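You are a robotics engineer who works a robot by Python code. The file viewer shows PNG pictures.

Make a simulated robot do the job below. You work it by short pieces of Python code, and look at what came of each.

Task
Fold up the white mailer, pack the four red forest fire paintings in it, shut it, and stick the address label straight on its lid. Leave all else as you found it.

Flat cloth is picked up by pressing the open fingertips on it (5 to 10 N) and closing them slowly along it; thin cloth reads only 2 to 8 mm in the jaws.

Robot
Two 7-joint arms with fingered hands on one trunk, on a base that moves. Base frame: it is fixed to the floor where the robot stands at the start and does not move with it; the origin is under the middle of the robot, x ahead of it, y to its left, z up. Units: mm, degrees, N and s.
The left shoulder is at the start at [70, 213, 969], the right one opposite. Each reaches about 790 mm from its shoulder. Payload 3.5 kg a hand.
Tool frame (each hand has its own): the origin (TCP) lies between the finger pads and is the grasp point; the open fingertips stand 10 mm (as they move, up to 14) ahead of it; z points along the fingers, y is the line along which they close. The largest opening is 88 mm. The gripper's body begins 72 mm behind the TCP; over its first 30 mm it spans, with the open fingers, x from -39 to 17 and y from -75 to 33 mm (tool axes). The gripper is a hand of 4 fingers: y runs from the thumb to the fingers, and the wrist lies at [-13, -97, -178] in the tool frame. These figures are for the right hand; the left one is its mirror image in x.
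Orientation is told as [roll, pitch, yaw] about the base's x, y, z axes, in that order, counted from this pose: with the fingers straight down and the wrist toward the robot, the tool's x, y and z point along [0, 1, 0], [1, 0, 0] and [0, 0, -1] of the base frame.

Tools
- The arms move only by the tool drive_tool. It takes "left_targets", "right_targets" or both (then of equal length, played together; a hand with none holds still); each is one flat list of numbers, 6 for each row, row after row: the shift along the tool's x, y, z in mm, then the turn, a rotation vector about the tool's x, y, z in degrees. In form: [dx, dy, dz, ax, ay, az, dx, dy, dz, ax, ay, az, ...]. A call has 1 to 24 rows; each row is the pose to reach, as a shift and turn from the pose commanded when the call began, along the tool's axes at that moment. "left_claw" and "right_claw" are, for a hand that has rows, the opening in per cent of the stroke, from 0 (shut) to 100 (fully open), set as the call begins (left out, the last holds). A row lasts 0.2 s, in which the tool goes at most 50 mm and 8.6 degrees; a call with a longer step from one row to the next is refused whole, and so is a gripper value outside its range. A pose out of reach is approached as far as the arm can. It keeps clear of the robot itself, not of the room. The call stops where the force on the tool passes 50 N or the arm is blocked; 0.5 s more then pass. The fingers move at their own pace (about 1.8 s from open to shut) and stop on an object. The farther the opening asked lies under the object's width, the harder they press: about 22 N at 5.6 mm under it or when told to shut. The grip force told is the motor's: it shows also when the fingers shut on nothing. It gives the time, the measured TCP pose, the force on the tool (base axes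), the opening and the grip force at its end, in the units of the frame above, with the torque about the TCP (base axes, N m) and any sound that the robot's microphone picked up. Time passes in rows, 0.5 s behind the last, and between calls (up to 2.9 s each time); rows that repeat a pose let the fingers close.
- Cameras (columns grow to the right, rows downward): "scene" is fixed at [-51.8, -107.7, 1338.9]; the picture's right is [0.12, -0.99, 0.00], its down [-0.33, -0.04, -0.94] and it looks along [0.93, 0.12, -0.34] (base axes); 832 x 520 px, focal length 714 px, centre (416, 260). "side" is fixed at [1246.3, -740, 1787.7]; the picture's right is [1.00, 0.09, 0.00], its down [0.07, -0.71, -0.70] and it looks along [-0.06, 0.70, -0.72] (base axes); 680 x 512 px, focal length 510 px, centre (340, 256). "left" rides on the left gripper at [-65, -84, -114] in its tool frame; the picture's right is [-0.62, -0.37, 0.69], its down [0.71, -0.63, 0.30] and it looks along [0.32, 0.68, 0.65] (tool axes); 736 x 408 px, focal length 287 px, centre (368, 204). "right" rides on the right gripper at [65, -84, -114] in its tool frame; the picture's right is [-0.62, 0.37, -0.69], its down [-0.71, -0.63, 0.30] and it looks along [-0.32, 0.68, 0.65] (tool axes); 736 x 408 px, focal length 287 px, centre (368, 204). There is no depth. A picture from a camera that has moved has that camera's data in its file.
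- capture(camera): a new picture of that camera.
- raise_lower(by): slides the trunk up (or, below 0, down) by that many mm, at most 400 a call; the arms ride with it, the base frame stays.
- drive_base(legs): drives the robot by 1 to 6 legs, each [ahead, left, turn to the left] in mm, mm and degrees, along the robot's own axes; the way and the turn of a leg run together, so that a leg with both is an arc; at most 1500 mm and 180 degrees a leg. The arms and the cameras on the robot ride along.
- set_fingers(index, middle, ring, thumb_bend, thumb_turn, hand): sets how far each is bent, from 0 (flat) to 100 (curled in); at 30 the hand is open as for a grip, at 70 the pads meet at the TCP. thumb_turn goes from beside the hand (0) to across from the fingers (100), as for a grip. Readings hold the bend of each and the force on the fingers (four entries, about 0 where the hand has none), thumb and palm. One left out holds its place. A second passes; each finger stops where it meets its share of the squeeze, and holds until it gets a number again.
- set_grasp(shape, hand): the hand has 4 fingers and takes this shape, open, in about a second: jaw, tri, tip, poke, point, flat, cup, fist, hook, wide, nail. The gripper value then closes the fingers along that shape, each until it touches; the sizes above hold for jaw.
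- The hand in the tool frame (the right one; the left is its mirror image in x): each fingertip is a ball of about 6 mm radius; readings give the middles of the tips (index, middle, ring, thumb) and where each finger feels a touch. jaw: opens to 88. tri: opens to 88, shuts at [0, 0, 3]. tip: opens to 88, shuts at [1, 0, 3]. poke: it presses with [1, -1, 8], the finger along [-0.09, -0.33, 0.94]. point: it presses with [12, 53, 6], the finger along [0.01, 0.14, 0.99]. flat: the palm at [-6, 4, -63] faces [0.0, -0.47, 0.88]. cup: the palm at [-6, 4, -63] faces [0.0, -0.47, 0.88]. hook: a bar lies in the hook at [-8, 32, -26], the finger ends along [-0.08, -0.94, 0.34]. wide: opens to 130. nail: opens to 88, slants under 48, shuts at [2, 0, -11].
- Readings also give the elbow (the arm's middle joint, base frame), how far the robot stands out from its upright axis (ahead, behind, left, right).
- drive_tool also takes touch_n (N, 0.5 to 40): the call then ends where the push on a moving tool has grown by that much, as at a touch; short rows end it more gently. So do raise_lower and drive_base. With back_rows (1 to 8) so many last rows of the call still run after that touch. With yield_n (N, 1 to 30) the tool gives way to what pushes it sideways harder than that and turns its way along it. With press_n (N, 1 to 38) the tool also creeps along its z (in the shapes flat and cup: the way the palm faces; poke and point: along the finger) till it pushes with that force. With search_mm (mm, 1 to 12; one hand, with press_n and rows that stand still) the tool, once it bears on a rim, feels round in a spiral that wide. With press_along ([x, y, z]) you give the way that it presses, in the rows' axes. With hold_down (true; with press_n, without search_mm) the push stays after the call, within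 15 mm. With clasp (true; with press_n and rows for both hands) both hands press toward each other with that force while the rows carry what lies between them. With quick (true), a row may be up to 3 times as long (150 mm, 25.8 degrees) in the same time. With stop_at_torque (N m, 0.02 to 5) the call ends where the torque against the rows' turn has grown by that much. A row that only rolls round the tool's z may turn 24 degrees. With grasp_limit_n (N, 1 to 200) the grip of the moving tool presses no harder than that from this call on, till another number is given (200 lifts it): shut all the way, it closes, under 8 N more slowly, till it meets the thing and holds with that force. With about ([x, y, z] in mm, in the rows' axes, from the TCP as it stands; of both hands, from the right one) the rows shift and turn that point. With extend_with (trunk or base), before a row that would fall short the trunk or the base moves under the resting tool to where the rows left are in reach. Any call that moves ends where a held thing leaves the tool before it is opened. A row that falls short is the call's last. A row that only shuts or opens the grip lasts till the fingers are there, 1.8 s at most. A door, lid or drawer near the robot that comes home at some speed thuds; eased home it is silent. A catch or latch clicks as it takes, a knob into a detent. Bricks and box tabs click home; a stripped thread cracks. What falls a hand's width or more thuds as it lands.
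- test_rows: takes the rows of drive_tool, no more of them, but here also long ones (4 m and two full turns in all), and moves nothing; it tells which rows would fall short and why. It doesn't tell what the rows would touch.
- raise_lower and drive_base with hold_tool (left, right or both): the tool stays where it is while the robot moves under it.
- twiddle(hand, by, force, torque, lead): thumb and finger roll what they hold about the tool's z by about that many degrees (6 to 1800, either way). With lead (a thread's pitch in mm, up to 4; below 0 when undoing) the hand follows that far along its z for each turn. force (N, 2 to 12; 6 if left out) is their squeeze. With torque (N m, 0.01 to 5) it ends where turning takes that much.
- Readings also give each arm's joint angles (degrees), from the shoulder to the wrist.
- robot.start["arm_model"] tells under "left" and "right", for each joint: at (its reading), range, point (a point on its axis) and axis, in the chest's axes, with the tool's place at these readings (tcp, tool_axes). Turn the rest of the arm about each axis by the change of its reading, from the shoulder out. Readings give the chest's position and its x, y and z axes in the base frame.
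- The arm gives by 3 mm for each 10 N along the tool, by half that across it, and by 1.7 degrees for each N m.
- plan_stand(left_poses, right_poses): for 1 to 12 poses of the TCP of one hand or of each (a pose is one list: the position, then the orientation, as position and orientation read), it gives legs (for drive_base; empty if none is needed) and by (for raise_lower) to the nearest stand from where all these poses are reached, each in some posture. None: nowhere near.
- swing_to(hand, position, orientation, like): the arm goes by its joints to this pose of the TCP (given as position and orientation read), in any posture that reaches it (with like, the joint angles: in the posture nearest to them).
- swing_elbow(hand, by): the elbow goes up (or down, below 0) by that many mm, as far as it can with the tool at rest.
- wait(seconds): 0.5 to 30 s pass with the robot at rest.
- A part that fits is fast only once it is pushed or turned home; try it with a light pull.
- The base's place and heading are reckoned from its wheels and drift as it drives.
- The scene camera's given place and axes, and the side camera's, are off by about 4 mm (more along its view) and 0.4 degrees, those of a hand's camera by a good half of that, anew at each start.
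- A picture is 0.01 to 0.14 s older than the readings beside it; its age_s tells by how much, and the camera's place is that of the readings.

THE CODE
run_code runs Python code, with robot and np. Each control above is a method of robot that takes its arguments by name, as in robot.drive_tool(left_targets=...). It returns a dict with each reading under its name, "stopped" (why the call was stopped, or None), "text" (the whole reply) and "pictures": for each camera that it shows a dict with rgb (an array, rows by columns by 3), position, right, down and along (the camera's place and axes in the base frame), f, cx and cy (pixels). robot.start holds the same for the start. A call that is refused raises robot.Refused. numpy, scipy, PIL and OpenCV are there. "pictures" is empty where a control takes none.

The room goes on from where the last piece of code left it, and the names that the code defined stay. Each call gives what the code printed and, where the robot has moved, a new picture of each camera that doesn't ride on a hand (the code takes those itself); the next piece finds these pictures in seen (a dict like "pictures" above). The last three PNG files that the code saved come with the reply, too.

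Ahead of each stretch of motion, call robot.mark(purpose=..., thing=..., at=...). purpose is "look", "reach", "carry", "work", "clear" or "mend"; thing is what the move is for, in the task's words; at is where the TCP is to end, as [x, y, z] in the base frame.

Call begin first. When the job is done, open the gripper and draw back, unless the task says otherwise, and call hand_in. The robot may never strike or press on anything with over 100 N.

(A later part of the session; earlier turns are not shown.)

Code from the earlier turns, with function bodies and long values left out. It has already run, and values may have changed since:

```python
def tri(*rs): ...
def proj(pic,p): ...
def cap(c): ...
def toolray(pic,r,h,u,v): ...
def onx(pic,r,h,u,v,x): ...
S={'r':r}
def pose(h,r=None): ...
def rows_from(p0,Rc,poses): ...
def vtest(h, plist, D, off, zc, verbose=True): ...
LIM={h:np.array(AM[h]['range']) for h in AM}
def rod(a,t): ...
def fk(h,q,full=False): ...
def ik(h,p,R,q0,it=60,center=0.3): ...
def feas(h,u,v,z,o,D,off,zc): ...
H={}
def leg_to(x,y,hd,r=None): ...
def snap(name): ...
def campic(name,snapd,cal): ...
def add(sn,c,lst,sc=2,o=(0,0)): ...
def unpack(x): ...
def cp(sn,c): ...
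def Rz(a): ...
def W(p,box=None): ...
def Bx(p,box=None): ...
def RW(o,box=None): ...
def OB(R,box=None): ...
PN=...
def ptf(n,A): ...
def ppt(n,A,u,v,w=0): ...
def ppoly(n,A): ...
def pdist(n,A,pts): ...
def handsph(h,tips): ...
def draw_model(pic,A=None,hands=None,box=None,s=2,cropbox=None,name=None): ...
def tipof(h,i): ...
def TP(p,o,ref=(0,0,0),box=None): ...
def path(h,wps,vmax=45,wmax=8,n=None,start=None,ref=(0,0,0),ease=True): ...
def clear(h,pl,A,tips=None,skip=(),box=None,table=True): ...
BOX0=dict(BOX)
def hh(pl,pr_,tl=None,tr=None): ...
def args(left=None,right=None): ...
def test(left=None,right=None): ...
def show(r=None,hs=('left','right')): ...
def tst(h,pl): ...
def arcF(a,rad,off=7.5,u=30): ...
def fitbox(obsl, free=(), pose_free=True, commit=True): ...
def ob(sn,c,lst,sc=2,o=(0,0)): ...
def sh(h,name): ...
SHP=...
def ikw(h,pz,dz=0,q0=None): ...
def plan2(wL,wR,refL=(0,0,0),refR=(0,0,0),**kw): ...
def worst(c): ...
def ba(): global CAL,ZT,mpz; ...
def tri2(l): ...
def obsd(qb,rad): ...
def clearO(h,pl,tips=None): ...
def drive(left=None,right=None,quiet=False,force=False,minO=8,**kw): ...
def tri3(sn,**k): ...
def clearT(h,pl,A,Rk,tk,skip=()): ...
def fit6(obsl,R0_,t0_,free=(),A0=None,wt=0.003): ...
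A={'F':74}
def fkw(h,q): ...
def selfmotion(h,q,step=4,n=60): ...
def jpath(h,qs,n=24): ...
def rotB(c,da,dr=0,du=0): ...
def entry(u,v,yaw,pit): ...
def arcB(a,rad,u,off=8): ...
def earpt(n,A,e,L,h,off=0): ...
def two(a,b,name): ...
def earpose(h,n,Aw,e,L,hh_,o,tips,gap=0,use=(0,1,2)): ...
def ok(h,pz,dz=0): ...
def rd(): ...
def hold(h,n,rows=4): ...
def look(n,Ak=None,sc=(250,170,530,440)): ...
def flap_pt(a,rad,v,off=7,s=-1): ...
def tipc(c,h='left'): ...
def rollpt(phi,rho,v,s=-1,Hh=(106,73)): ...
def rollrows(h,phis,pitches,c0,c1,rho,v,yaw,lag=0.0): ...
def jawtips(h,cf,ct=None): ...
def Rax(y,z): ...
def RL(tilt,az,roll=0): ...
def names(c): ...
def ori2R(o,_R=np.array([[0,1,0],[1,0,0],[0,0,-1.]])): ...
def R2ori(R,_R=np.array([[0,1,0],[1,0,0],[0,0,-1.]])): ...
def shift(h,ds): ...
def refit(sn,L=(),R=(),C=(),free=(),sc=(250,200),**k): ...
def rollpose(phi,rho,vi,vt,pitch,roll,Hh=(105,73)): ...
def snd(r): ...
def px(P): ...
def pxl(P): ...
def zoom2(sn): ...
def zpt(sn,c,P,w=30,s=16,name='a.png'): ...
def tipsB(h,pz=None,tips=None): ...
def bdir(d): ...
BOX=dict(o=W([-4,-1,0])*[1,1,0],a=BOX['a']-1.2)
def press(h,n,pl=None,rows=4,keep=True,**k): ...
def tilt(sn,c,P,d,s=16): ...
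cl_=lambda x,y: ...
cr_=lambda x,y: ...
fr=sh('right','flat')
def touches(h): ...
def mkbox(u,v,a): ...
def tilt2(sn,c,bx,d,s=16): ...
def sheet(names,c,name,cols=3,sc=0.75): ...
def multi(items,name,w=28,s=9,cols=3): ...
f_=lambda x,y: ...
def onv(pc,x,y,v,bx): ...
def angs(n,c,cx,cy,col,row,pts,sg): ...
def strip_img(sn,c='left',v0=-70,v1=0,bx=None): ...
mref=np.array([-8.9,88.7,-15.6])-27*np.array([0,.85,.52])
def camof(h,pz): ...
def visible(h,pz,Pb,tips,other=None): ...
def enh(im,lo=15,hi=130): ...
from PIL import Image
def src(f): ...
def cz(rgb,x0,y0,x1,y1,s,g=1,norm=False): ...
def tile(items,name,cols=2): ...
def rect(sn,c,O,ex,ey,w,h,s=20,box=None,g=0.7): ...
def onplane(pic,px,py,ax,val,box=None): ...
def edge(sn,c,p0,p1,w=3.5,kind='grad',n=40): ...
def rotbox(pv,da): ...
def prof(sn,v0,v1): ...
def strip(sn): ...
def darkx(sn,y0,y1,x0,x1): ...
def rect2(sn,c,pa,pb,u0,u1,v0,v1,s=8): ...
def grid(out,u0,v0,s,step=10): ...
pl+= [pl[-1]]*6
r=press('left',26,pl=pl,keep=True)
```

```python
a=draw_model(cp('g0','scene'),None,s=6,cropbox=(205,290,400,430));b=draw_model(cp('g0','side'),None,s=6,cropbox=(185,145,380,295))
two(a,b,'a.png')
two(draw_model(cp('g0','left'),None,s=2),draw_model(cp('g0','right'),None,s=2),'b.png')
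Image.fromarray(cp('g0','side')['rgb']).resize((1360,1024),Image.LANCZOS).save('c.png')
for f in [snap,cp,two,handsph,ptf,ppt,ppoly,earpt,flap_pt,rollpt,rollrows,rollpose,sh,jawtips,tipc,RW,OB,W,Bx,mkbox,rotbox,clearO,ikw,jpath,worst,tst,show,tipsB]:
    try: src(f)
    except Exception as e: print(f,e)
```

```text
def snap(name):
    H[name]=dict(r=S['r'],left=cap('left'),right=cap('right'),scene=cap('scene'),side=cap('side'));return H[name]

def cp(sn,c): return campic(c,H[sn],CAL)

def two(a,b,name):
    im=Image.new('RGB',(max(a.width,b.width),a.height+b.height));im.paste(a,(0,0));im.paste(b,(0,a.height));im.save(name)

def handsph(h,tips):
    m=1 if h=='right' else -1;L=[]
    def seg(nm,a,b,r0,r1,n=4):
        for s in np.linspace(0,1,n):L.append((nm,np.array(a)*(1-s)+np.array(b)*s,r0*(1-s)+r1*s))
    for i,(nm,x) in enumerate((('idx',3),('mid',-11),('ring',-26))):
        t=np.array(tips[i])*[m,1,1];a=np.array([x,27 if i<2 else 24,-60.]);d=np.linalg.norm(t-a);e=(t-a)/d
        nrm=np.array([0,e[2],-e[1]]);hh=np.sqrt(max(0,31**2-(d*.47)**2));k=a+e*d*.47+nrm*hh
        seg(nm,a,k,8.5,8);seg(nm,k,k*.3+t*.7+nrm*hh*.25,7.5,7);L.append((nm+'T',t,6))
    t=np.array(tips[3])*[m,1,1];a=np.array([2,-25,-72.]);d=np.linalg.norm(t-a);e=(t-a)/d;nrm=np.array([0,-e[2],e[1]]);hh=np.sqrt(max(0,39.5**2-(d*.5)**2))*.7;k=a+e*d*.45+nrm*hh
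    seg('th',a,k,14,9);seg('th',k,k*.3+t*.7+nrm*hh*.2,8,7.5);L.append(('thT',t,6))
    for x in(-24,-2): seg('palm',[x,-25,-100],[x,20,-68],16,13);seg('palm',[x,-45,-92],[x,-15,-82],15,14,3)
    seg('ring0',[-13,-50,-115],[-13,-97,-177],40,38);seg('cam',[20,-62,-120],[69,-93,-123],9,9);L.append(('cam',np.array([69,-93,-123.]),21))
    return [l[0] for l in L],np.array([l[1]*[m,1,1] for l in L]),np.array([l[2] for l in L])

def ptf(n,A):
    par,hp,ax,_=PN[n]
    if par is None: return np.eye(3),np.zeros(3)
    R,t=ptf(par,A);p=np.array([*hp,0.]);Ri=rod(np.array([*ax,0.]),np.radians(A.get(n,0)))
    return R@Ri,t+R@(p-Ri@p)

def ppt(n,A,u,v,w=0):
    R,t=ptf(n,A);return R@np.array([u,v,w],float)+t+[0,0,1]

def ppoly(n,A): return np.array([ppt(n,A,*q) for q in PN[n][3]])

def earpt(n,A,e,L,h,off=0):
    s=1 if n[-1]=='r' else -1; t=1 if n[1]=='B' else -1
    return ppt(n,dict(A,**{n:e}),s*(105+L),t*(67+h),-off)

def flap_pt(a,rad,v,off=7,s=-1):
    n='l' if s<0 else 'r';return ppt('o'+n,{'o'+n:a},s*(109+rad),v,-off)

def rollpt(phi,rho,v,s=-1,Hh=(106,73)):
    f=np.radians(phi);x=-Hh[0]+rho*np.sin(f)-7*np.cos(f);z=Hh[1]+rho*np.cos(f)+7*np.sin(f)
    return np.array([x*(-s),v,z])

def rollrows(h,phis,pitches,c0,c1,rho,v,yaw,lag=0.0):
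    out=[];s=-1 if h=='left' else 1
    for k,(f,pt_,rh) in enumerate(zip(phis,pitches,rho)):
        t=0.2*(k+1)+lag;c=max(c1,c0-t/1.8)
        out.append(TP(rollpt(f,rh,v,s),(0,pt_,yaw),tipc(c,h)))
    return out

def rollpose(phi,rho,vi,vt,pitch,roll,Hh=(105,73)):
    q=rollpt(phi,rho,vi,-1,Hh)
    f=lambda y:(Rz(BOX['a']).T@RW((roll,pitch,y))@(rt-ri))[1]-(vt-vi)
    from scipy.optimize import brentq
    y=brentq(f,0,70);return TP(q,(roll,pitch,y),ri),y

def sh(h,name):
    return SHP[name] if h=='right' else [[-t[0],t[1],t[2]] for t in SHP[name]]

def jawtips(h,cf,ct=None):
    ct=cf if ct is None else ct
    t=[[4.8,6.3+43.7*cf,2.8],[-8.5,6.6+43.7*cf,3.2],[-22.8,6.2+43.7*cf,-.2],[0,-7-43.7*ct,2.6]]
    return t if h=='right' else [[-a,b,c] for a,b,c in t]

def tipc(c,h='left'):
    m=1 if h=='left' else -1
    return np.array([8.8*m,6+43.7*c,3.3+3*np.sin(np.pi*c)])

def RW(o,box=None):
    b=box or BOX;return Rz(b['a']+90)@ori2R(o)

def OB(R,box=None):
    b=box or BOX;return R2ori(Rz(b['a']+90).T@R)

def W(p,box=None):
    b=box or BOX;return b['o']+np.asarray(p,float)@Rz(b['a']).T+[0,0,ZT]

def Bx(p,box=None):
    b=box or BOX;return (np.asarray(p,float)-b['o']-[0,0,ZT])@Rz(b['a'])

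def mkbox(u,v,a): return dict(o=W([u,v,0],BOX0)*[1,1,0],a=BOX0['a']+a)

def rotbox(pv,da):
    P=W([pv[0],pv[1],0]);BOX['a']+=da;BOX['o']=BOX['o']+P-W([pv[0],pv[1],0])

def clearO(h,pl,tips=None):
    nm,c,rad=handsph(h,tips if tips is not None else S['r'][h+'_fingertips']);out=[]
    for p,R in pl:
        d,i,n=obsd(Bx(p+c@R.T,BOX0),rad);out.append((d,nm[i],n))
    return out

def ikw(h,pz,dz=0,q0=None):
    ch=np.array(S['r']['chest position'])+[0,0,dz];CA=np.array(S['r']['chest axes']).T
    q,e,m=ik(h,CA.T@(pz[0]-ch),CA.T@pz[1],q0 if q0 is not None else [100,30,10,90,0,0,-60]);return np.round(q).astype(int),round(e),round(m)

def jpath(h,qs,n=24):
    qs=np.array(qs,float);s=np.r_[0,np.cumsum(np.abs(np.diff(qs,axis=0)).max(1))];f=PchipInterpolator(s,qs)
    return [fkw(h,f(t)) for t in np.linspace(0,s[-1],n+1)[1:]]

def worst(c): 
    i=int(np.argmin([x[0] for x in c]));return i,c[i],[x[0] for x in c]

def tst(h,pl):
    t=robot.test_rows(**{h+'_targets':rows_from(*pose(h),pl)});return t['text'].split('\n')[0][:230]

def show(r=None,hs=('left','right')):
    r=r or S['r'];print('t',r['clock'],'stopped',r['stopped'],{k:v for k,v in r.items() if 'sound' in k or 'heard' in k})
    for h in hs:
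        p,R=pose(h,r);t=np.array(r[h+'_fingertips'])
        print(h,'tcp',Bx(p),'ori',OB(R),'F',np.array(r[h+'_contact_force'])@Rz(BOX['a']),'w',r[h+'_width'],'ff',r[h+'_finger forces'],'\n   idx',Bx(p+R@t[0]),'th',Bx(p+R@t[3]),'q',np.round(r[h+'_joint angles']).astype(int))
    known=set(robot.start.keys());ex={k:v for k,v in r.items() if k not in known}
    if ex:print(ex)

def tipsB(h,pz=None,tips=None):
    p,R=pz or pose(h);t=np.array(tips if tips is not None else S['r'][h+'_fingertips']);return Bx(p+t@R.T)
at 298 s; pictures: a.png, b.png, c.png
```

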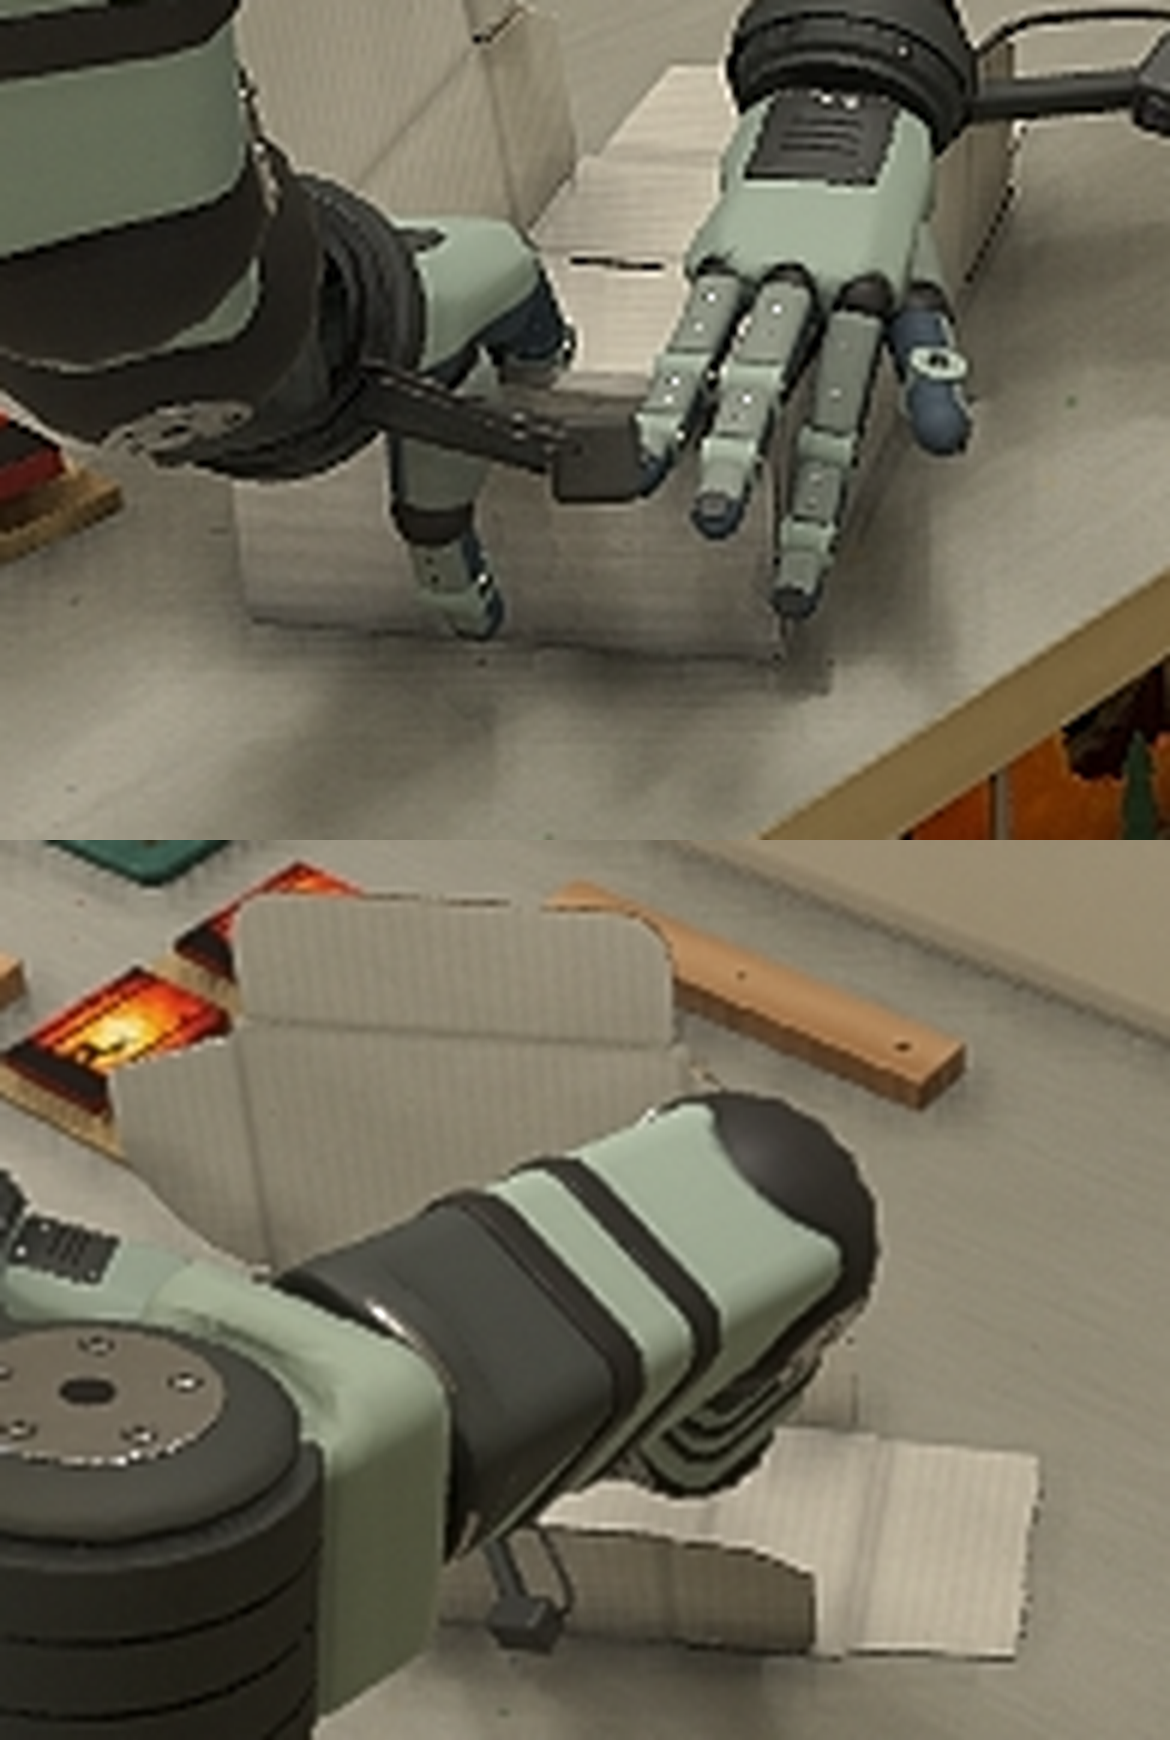

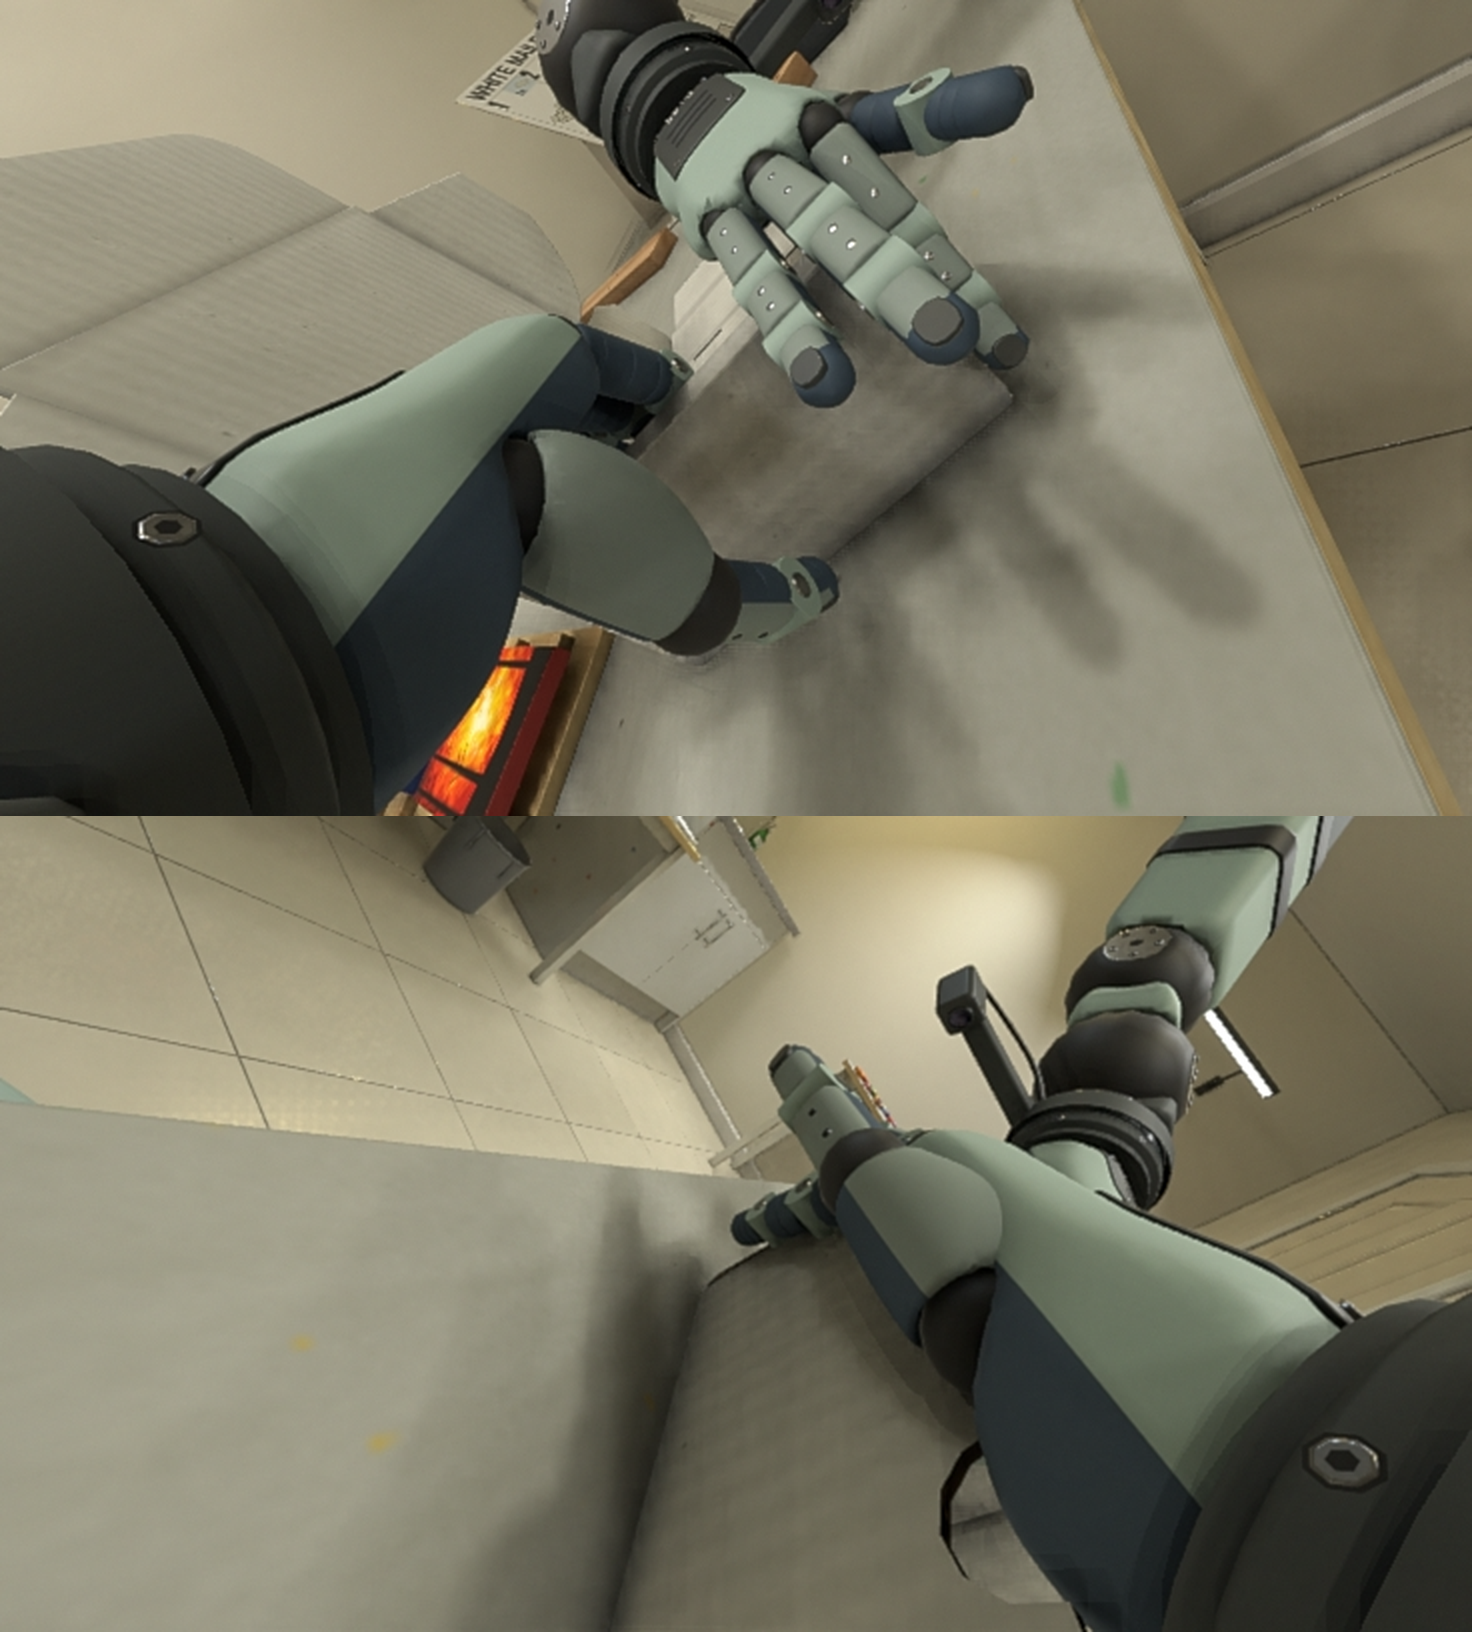

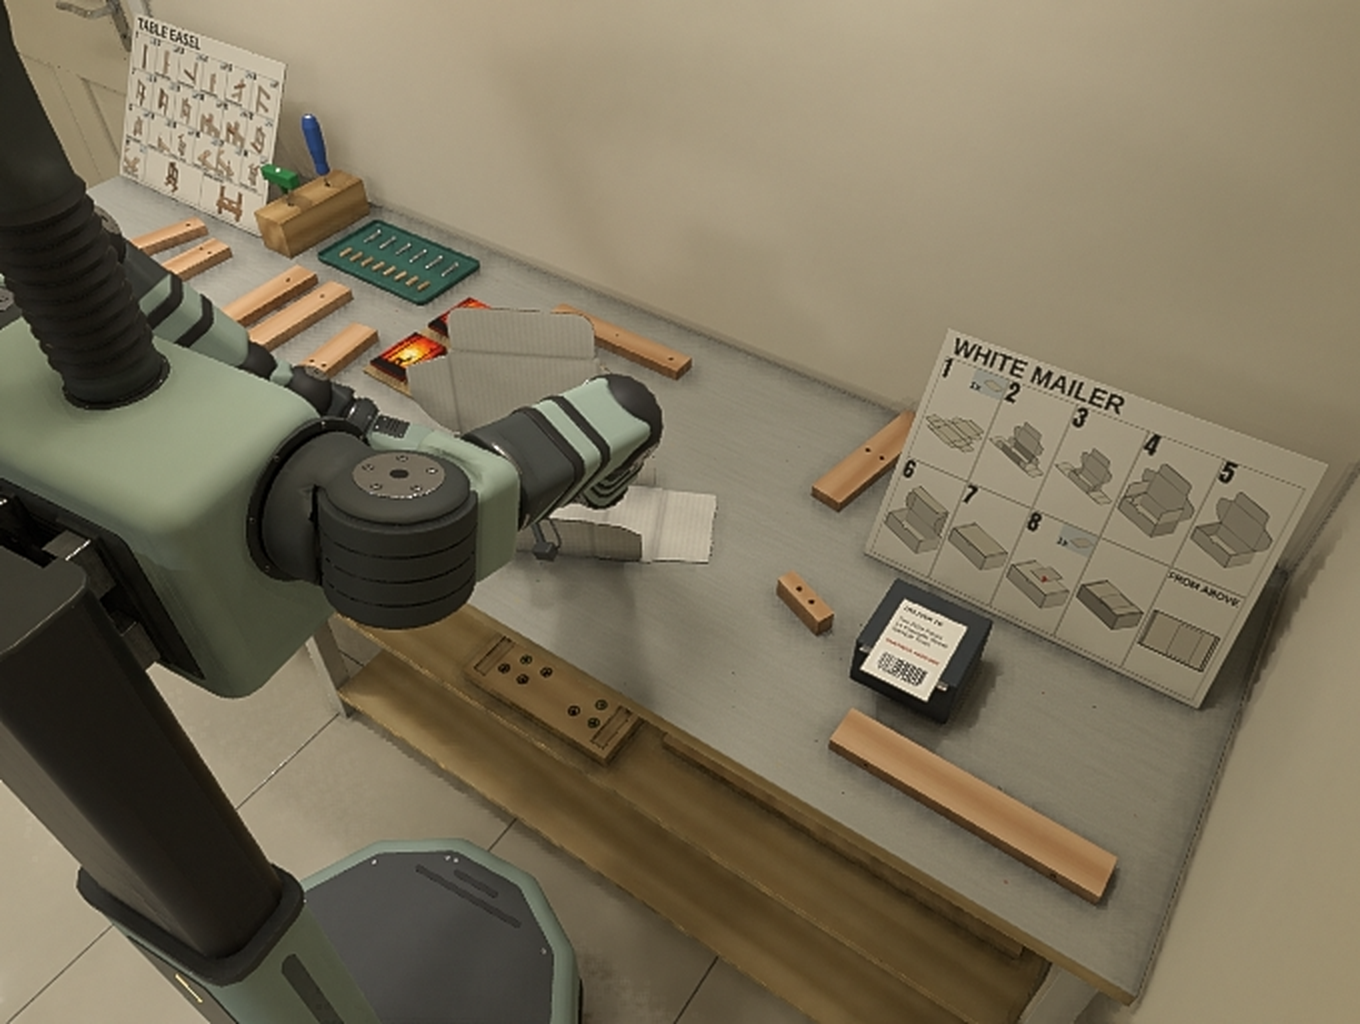

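```python
for k,v in H.items():
    r=v['r']
    try:
        s=''
        for h in('left','right'):
            p,R=pose(h,r);s+=f" {h[0]} {np.round(Bx(p,BOX0)).astype(int)} {np.round(OB(R,BOX0)).astype(int)} w{r[h+'_width']:.0f}"
        print(k,r['clock'],s)
    except Exception as e: print(k,e)
for n in PN: print(n,PN[n])
print(SHP)
import linecache
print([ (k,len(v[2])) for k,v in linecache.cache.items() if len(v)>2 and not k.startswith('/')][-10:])
```

```text
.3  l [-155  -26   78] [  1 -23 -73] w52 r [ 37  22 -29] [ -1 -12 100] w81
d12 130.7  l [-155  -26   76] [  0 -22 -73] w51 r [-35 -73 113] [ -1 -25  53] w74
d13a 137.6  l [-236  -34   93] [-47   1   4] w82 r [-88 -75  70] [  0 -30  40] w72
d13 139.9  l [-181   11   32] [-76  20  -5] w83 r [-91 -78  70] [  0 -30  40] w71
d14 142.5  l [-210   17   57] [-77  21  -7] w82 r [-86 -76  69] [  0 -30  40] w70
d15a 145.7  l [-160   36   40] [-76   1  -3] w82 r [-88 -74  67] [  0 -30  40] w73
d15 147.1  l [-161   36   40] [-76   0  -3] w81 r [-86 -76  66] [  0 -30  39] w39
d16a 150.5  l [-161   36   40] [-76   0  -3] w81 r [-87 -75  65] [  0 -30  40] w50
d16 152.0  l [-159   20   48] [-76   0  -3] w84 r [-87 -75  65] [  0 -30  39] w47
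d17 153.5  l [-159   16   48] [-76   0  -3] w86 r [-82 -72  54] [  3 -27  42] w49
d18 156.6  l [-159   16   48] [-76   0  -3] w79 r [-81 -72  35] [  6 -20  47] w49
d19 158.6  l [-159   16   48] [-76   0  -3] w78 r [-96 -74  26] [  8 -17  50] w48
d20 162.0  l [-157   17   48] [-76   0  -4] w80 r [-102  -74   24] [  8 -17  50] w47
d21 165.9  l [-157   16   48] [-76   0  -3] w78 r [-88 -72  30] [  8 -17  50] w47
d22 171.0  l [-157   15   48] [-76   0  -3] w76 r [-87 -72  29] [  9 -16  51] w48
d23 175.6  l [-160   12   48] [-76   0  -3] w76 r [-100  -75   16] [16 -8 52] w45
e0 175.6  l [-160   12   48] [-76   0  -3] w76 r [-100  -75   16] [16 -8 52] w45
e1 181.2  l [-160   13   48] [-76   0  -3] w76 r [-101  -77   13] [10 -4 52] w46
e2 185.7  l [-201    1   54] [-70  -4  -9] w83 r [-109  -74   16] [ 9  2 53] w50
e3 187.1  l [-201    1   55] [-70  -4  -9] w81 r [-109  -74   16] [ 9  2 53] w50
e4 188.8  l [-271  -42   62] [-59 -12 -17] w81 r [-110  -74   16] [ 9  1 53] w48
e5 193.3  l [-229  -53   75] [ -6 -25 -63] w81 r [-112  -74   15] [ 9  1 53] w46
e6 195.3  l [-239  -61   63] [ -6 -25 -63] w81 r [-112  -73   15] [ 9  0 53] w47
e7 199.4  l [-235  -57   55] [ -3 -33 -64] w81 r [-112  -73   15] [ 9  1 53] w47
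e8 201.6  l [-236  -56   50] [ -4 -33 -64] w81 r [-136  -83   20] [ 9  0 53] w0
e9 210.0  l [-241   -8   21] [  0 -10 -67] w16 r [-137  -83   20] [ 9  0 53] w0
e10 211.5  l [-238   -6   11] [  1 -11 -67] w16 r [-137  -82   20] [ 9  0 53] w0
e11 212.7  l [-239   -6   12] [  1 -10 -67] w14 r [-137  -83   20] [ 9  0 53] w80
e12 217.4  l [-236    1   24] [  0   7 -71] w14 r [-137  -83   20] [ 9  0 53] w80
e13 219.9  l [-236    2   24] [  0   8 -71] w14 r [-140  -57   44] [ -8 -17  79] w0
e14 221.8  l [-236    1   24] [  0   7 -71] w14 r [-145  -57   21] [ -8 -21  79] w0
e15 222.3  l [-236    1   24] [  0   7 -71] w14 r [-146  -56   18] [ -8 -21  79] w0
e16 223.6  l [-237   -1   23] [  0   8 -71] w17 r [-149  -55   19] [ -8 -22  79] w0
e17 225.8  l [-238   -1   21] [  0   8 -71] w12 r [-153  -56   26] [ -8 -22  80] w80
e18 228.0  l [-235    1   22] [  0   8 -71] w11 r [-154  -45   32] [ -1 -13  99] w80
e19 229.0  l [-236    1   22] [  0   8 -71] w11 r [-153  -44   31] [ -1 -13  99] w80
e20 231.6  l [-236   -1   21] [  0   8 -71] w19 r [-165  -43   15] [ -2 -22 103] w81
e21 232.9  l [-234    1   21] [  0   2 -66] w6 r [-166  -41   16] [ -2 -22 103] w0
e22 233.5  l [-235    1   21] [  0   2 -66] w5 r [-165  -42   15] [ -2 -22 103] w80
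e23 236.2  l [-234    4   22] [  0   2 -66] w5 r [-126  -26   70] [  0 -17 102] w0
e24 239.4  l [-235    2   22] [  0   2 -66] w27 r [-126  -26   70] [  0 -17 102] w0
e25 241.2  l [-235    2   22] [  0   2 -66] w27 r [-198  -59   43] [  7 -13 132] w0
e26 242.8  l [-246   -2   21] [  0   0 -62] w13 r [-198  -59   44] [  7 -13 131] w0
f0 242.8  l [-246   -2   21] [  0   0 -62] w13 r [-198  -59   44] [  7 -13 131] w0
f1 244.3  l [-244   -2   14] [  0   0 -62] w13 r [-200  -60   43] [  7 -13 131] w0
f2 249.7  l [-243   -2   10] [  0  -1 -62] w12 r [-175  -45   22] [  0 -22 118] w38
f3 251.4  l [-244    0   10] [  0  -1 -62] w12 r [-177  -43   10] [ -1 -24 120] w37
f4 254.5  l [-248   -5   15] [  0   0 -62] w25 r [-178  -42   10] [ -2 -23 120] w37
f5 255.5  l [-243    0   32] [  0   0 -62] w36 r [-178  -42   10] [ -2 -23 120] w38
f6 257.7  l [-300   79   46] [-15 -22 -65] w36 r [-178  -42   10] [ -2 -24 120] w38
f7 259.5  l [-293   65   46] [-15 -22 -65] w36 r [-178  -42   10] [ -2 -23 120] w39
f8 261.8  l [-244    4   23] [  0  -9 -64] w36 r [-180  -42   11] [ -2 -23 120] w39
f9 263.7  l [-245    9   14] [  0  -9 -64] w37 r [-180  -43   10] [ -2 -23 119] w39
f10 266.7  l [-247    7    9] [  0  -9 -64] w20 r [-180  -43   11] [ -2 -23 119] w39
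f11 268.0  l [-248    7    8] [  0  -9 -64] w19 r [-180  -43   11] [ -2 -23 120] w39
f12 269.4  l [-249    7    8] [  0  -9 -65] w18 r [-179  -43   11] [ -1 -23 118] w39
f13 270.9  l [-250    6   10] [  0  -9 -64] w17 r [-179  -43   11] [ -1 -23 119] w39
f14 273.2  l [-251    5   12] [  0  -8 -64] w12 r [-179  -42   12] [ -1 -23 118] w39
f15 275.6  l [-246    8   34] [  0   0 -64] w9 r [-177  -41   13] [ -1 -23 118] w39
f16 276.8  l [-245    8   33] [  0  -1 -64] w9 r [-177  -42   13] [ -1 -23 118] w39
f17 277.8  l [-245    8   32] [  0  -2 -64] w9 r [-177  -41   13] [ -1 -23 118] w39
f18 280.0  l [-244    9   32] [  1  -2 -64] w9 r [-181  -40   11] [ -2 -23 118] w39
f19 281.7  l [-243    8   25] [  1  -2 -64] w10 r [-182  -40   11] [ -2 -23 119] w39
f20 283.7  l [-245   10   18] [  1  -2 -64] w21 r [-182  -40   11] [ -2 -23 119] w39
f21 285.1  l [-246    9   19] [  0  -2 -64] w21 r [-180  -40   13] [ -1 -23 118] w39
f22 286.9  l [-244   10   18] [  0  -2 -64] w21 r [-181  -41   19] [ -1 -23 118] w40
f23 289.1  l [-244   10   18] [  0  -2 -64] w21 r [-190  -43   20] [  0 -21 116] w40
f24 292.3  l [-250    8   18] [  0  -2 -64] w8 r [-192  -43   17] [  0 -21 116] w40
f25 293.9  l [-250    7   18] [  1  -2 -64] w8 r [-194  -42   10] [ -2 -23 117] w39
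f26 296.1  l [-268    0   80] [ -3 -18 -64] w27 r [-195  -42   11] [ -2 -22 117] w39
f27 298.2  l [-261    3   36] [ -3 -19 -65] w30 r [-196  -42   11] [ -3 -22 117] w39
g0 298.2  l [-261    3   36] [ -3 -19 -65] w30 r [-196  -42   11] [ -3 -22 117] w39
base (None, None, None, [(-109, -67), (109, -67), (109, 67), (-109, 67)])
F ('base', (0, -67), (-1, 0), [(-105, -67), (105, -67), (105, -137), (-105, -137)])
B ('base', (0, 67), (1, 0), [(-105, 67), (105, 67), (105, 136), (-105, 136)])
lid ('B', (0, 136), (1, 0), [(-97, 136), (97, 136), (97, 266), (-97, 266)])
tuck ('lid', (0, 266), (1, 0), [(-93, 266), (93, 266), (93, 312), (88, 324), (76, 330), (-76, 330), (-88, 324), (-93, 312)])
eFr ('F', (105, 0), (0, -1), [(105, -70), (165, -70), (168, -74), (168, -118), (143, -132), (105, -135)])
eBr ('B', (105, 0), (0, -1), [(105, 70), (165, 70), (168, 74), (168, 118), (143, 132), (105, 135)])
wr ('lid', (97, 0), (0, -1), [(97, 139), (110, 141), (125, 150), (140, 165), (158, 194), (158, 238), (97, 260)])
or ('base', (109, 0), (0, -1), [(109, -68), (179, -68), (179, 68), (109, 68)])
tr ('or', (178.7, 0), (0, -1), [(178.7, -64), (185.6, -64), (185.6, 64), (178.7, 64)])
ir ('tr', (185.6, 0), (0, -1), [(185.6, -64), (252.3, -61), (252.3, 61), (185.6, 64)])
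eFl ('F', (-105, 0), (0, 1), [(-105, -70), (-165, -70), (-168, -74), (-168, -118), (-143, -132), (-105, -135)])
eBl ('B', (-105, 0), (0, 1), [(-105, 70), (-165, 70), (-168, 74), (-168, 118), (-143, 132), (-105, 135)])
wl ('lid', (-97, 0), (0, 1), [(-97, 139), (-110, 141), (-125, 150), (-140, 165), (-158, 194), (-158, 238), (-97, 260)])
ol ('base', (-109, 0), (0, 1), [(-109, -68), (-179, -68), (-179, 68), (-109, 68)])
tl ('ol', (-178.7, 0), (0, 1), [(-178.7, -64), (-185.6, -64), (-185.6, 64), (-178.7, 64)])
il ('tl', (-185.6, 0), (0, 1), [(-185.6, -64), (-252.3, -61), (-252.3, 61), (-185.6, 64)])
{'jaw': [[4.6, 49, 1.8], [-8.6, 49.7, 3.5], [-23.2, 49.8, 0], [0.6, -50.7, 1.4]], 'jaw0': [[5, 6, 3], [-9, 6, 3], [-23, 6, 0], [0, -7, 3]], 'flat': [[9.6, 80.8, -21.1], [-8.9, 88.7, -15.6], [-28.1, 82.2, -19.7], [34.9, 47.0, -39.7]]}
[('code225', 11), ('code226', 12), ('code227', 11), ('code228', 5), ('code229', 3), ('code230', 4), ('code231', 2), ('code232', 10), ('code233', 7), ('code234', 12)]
at 298 s; pictures: none, as the robot has not moved
```

```python
for k,v in list(H.items()):
    r=v['r']
    try:
        if r['clock']>131: break
        s=''
        for h in('left','right'):
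            p,R=pose(h,r);s+=f" {h[0]} {np.round(Bx(p,BOX0)).astype(int)} {np.round(OB(R,BOX0)).astype(int)} w{r[h+'_width']:.0f}"
        print(k,r['clock'],s)
    except Exception as e: print(k,e)
ks=[k for k in linecache.cache if k.startswith('code')]
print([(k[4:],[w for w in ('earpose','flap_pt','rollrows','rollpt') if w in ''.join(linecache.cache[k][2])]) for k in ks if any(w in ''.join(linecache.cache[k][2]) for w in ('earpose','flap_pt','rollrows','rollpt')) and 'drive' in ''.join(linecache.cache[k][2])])
```

```text
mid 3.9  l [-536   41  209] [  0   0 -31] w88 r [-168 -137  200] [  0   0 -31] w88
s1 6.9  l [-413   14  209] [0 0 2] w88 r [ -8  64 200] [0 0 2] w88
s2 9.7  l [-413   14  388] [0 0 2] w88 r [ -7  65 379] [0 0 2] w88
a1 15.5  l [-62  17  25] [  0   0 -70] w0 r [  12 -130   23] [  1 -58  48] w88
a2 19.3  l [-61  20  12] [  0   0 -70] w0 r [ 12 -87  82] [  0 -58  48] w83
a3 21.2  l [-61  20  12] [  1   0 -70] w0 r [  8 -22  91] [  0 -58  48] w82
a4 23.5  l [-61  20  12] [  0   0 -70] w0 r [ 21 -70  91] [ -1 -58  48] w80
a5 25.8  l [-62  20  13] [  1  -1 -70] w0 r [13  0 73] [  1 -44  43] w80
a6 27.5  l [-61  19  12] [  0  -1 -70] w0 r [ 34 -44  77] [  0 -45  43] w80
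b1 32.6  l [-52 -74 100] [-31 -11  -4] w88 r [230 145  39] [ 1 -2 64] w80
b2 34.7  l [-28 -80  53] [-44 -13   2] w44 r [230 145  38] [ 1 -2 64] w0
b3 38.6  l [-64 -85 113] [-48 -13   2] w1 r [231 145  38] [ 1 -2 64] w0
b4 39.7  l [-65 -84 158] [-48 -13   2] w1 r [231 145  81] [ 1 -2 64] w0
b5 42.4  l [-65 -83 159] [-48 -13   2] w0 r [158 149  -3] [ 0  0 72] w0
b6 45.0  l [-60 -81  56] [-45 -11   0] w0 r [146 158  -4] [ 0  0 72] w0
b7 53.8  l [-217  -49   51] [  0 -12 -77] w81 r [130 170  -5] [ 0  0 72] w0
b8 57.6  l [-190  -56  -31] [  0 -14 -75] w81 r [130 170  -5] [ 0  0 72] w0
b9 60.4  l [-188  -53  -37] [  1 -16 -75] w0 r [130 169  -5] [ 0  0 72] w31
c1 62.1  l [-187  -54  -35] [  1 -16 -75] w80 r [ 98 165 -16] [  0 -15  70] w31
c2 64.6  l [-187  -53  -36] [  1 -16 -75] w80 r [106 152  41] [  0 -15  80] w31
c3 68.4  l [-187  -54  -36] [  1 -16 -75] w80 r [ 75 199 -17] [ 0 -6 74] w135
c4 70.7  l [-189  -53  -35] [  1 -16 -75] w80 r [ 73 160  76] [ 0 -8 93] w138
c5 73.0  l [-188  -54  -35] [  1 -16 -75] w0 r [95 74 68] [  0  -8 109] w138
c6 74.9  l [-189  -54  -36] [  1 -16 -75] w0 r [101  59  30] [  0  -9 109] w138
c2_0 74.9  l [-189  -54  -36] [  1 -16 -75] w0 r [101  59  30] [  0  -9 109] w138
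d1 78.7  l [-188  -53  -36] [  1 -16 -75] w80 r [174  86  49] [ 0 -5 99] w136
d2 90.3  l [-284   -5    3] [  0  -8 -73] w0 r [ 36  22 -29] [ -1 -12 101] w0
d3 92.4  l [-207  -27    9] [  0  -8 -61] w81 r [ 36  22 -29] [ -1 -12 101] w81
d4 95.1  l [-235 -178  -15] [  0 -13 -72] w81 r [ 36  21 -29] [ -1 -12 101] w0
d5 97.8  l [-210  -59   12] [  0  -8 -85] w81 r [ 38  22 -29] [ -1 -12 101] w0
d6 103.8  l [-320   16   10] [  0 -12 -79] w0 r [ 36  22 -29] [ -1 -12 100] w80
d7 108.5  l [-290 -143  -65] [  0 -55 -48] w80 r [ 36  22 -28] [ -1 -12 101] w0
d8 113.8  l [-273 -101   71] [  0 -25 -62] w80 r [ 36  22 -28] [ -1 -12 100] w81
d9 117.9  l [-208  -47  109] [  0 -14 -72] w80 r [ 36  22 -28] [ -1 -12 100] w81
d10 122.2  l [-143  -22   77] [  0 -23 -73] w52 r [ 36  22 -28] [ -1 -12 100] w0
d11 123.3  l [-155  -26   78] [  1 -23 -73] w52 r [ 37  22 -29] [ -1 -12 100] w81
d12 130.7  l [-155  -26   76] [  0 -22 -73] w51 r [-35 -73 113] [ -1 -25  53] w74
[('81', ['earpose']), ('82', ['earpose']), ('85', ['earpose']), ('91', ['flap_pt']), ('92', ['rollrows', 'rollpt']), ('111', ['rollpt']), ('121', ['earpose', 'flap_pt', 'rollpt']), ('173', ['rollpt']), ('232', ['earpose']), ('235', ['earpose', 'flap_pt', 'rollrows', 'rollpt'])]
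at 298 s; pictures: none, as the robot has not moved
```

```python
A.update(eFr=0,eBr=0);A['or']=0;A['tr']=0;A['ir']=0
o=ob('g0','scene',[('ol',-109,68,249,619),('ol',-109,-68,781,657)],6,(205,290))
o+=ob('g0','side',[('ir',252.3,61,1038,619),('ir',252.3,-61,1017,814),('eFr',168,-118,813,740),('eFr',168,-74,815,806),('lid',-97,266,228,182),('lid',97,266,682,206),('wl',-158,238,110,232)],6,(185,145))
fitbox(o,free=('F','B','wl'))
a=draw_model(cp('g0','scene'),A,s=6,cropbox=(205,290,400,430));b=draw_model(cp('g0','side'),A,s=6,cropbox=(185,145,380,295))
two(a,b,'a.png')
show()
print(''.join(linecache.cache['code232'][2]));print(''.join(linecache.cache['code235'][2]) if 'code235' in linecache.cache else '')
print(fr,mref,LIM)
```

```text
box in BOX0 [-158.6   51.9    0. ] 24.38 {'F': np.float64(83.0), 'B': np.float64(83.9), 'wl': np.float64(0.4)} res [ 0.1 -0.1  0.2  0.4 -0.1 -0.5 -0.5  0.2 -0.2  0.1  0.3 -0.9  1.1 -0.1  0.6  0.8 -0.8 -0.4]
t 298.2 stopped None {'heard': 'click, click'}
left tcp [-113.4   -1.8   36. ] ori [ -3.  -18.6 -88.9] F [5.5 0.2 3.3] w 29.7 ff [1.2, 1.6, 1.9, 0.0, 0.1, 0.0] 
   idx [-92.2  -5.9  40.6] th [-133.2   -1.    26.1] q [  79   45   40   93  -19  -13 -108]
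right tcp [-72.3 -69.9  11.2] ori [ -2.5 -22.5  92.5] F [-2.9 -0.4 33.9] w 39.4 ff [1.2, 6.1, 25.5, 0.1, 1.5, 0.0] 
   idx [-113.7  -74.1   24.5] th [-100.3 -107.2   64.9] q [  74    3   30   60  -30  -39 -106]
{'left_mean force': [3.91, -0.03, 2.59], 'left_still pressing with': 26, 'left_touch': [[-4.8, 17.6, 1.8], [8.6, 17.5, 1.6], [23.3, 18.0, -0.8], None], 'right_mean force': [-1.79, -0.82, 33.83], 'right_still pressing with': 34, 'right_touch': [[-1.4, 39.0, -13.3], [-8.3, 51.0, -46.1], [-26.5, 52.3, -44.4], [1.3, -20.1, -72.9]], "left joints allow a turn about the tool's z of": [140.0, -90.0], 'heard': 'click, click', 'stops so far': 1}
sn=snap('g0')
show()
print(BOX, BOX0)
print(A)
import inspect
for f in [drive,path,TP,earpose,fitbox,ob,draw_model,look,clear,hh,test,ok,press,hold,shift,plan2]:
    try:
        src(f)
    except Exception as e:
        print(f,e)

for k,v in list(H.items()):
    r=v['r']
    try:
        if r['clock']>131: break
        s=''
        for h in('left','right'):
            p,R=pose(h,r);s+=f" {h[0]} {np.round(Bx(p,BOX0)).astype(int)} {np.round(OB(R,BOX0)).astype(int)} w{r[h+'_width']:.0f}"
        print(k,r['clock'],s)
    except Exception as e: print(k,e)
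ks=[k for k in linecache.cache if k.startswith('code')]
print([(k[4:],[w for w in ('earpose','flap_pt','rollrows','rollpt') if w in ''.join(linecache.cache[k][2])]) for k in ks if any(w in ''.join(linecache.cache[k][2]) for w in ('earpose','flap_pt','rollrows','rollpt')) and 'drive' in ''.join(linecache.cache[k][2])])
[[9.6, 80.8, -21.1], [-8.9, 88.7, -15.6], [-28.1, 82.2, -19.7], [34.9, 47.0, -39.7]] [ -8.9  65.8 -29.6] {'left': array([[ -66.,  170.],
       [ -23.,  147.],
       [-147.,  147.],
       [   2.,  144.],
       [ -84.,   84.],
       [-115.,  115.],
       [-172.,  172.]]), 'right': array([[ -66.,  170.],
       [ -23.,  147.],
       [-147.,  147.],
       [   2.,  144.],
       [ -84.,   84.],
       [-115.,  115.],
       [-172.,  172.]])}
at 298 s; pictures: a.png
```

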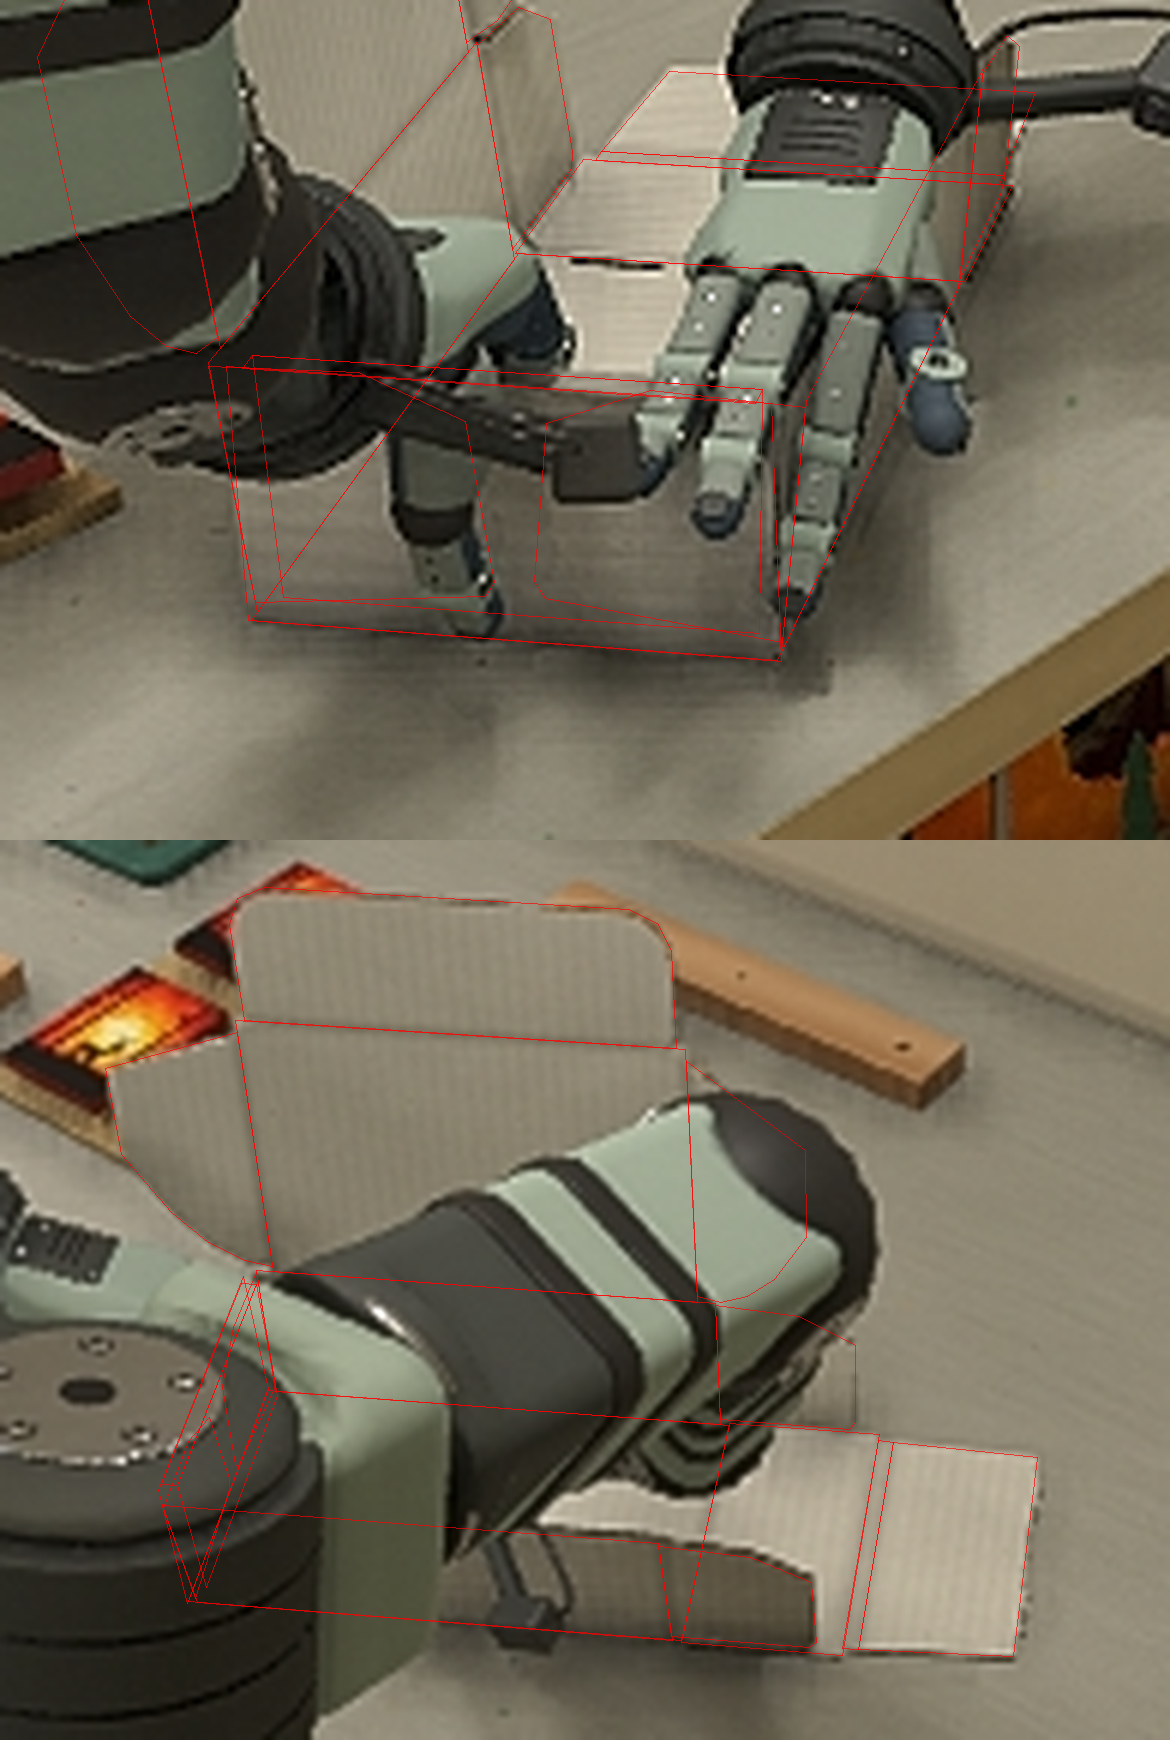

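```python
pl=shift('left',[(6,0,1.5),(10.5,0,3),(10.5,0,3),(10.5,0,3)])
robot.mark(purpose='reach',thing='left wall of the white mailer, to hold it',at=pl[-1][0].tolist())
r=drive(left=pl,left_claw=0)
```

```text
t 299.5 stopped None {}
left tcp [-107.2   -1.1   35.1] ori [ -3.1 -18.1 -88.6] F [ 0.3 -0.4  0.2] w 19.4 ff [0.0, 0.0, 0.0, 0.0, 0.0, 0.0] 
   idx [-86.3  -5.7  39.4] th [-114.7   -1.4   29.3] q [  80   44   40   92  -18  -12 -108]
{'left_mean force': [-0.21, 0.17, 0.25], 'right_mean force': [-1.14, -1.47, 34.78], 'right_still pressing with': 34, 'right_touch': [[-1.9, 37.9, -13.7], [-8.8, 51.0, -46.1], [-26.3, 51.8, -44.3], [0.6, -20.5, -73.1]], "left joints allow a turn about the tool's z of": [140.0, -90.0], 'stops so far': 1}
at 300 s; pictures: scene, side
```

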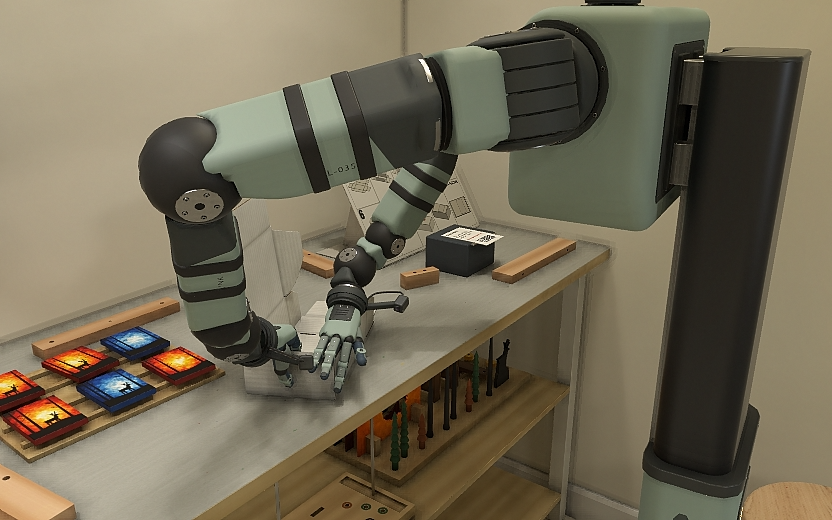

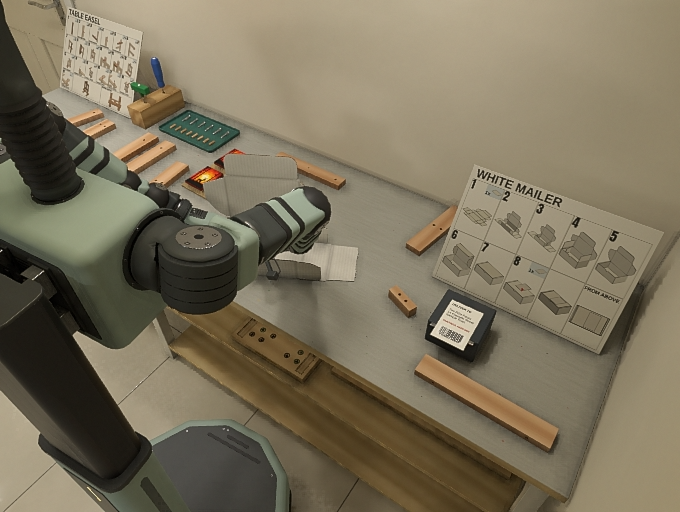

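```python
print(S['r']['left_fingertips'],{k:v for k,v in S['r'].items() if 'left' in k and ('bend' in k or 'grip' in k or 'claw' in k)})
sn=snap('g1')
two(draw_model(cp('g1','left'),A,hands=[('left',S['r'])],s=2),draw_model(cp('g1','scene'),A,s=6,cropbox=(205,290,400,430)),'b.png')
```

```text
[[-4.9, 21.1, 2.6], [9.1, 22.0, 2.4], [24.3, 22.1, 0.2], [0.1, -8.9, 3.1]] {'left_gripper_force': 0.0, 'left_bend': [56.0, 56.0, 56.0, 68.0, 100.0]}
at 300 s; pictures: b.png
```

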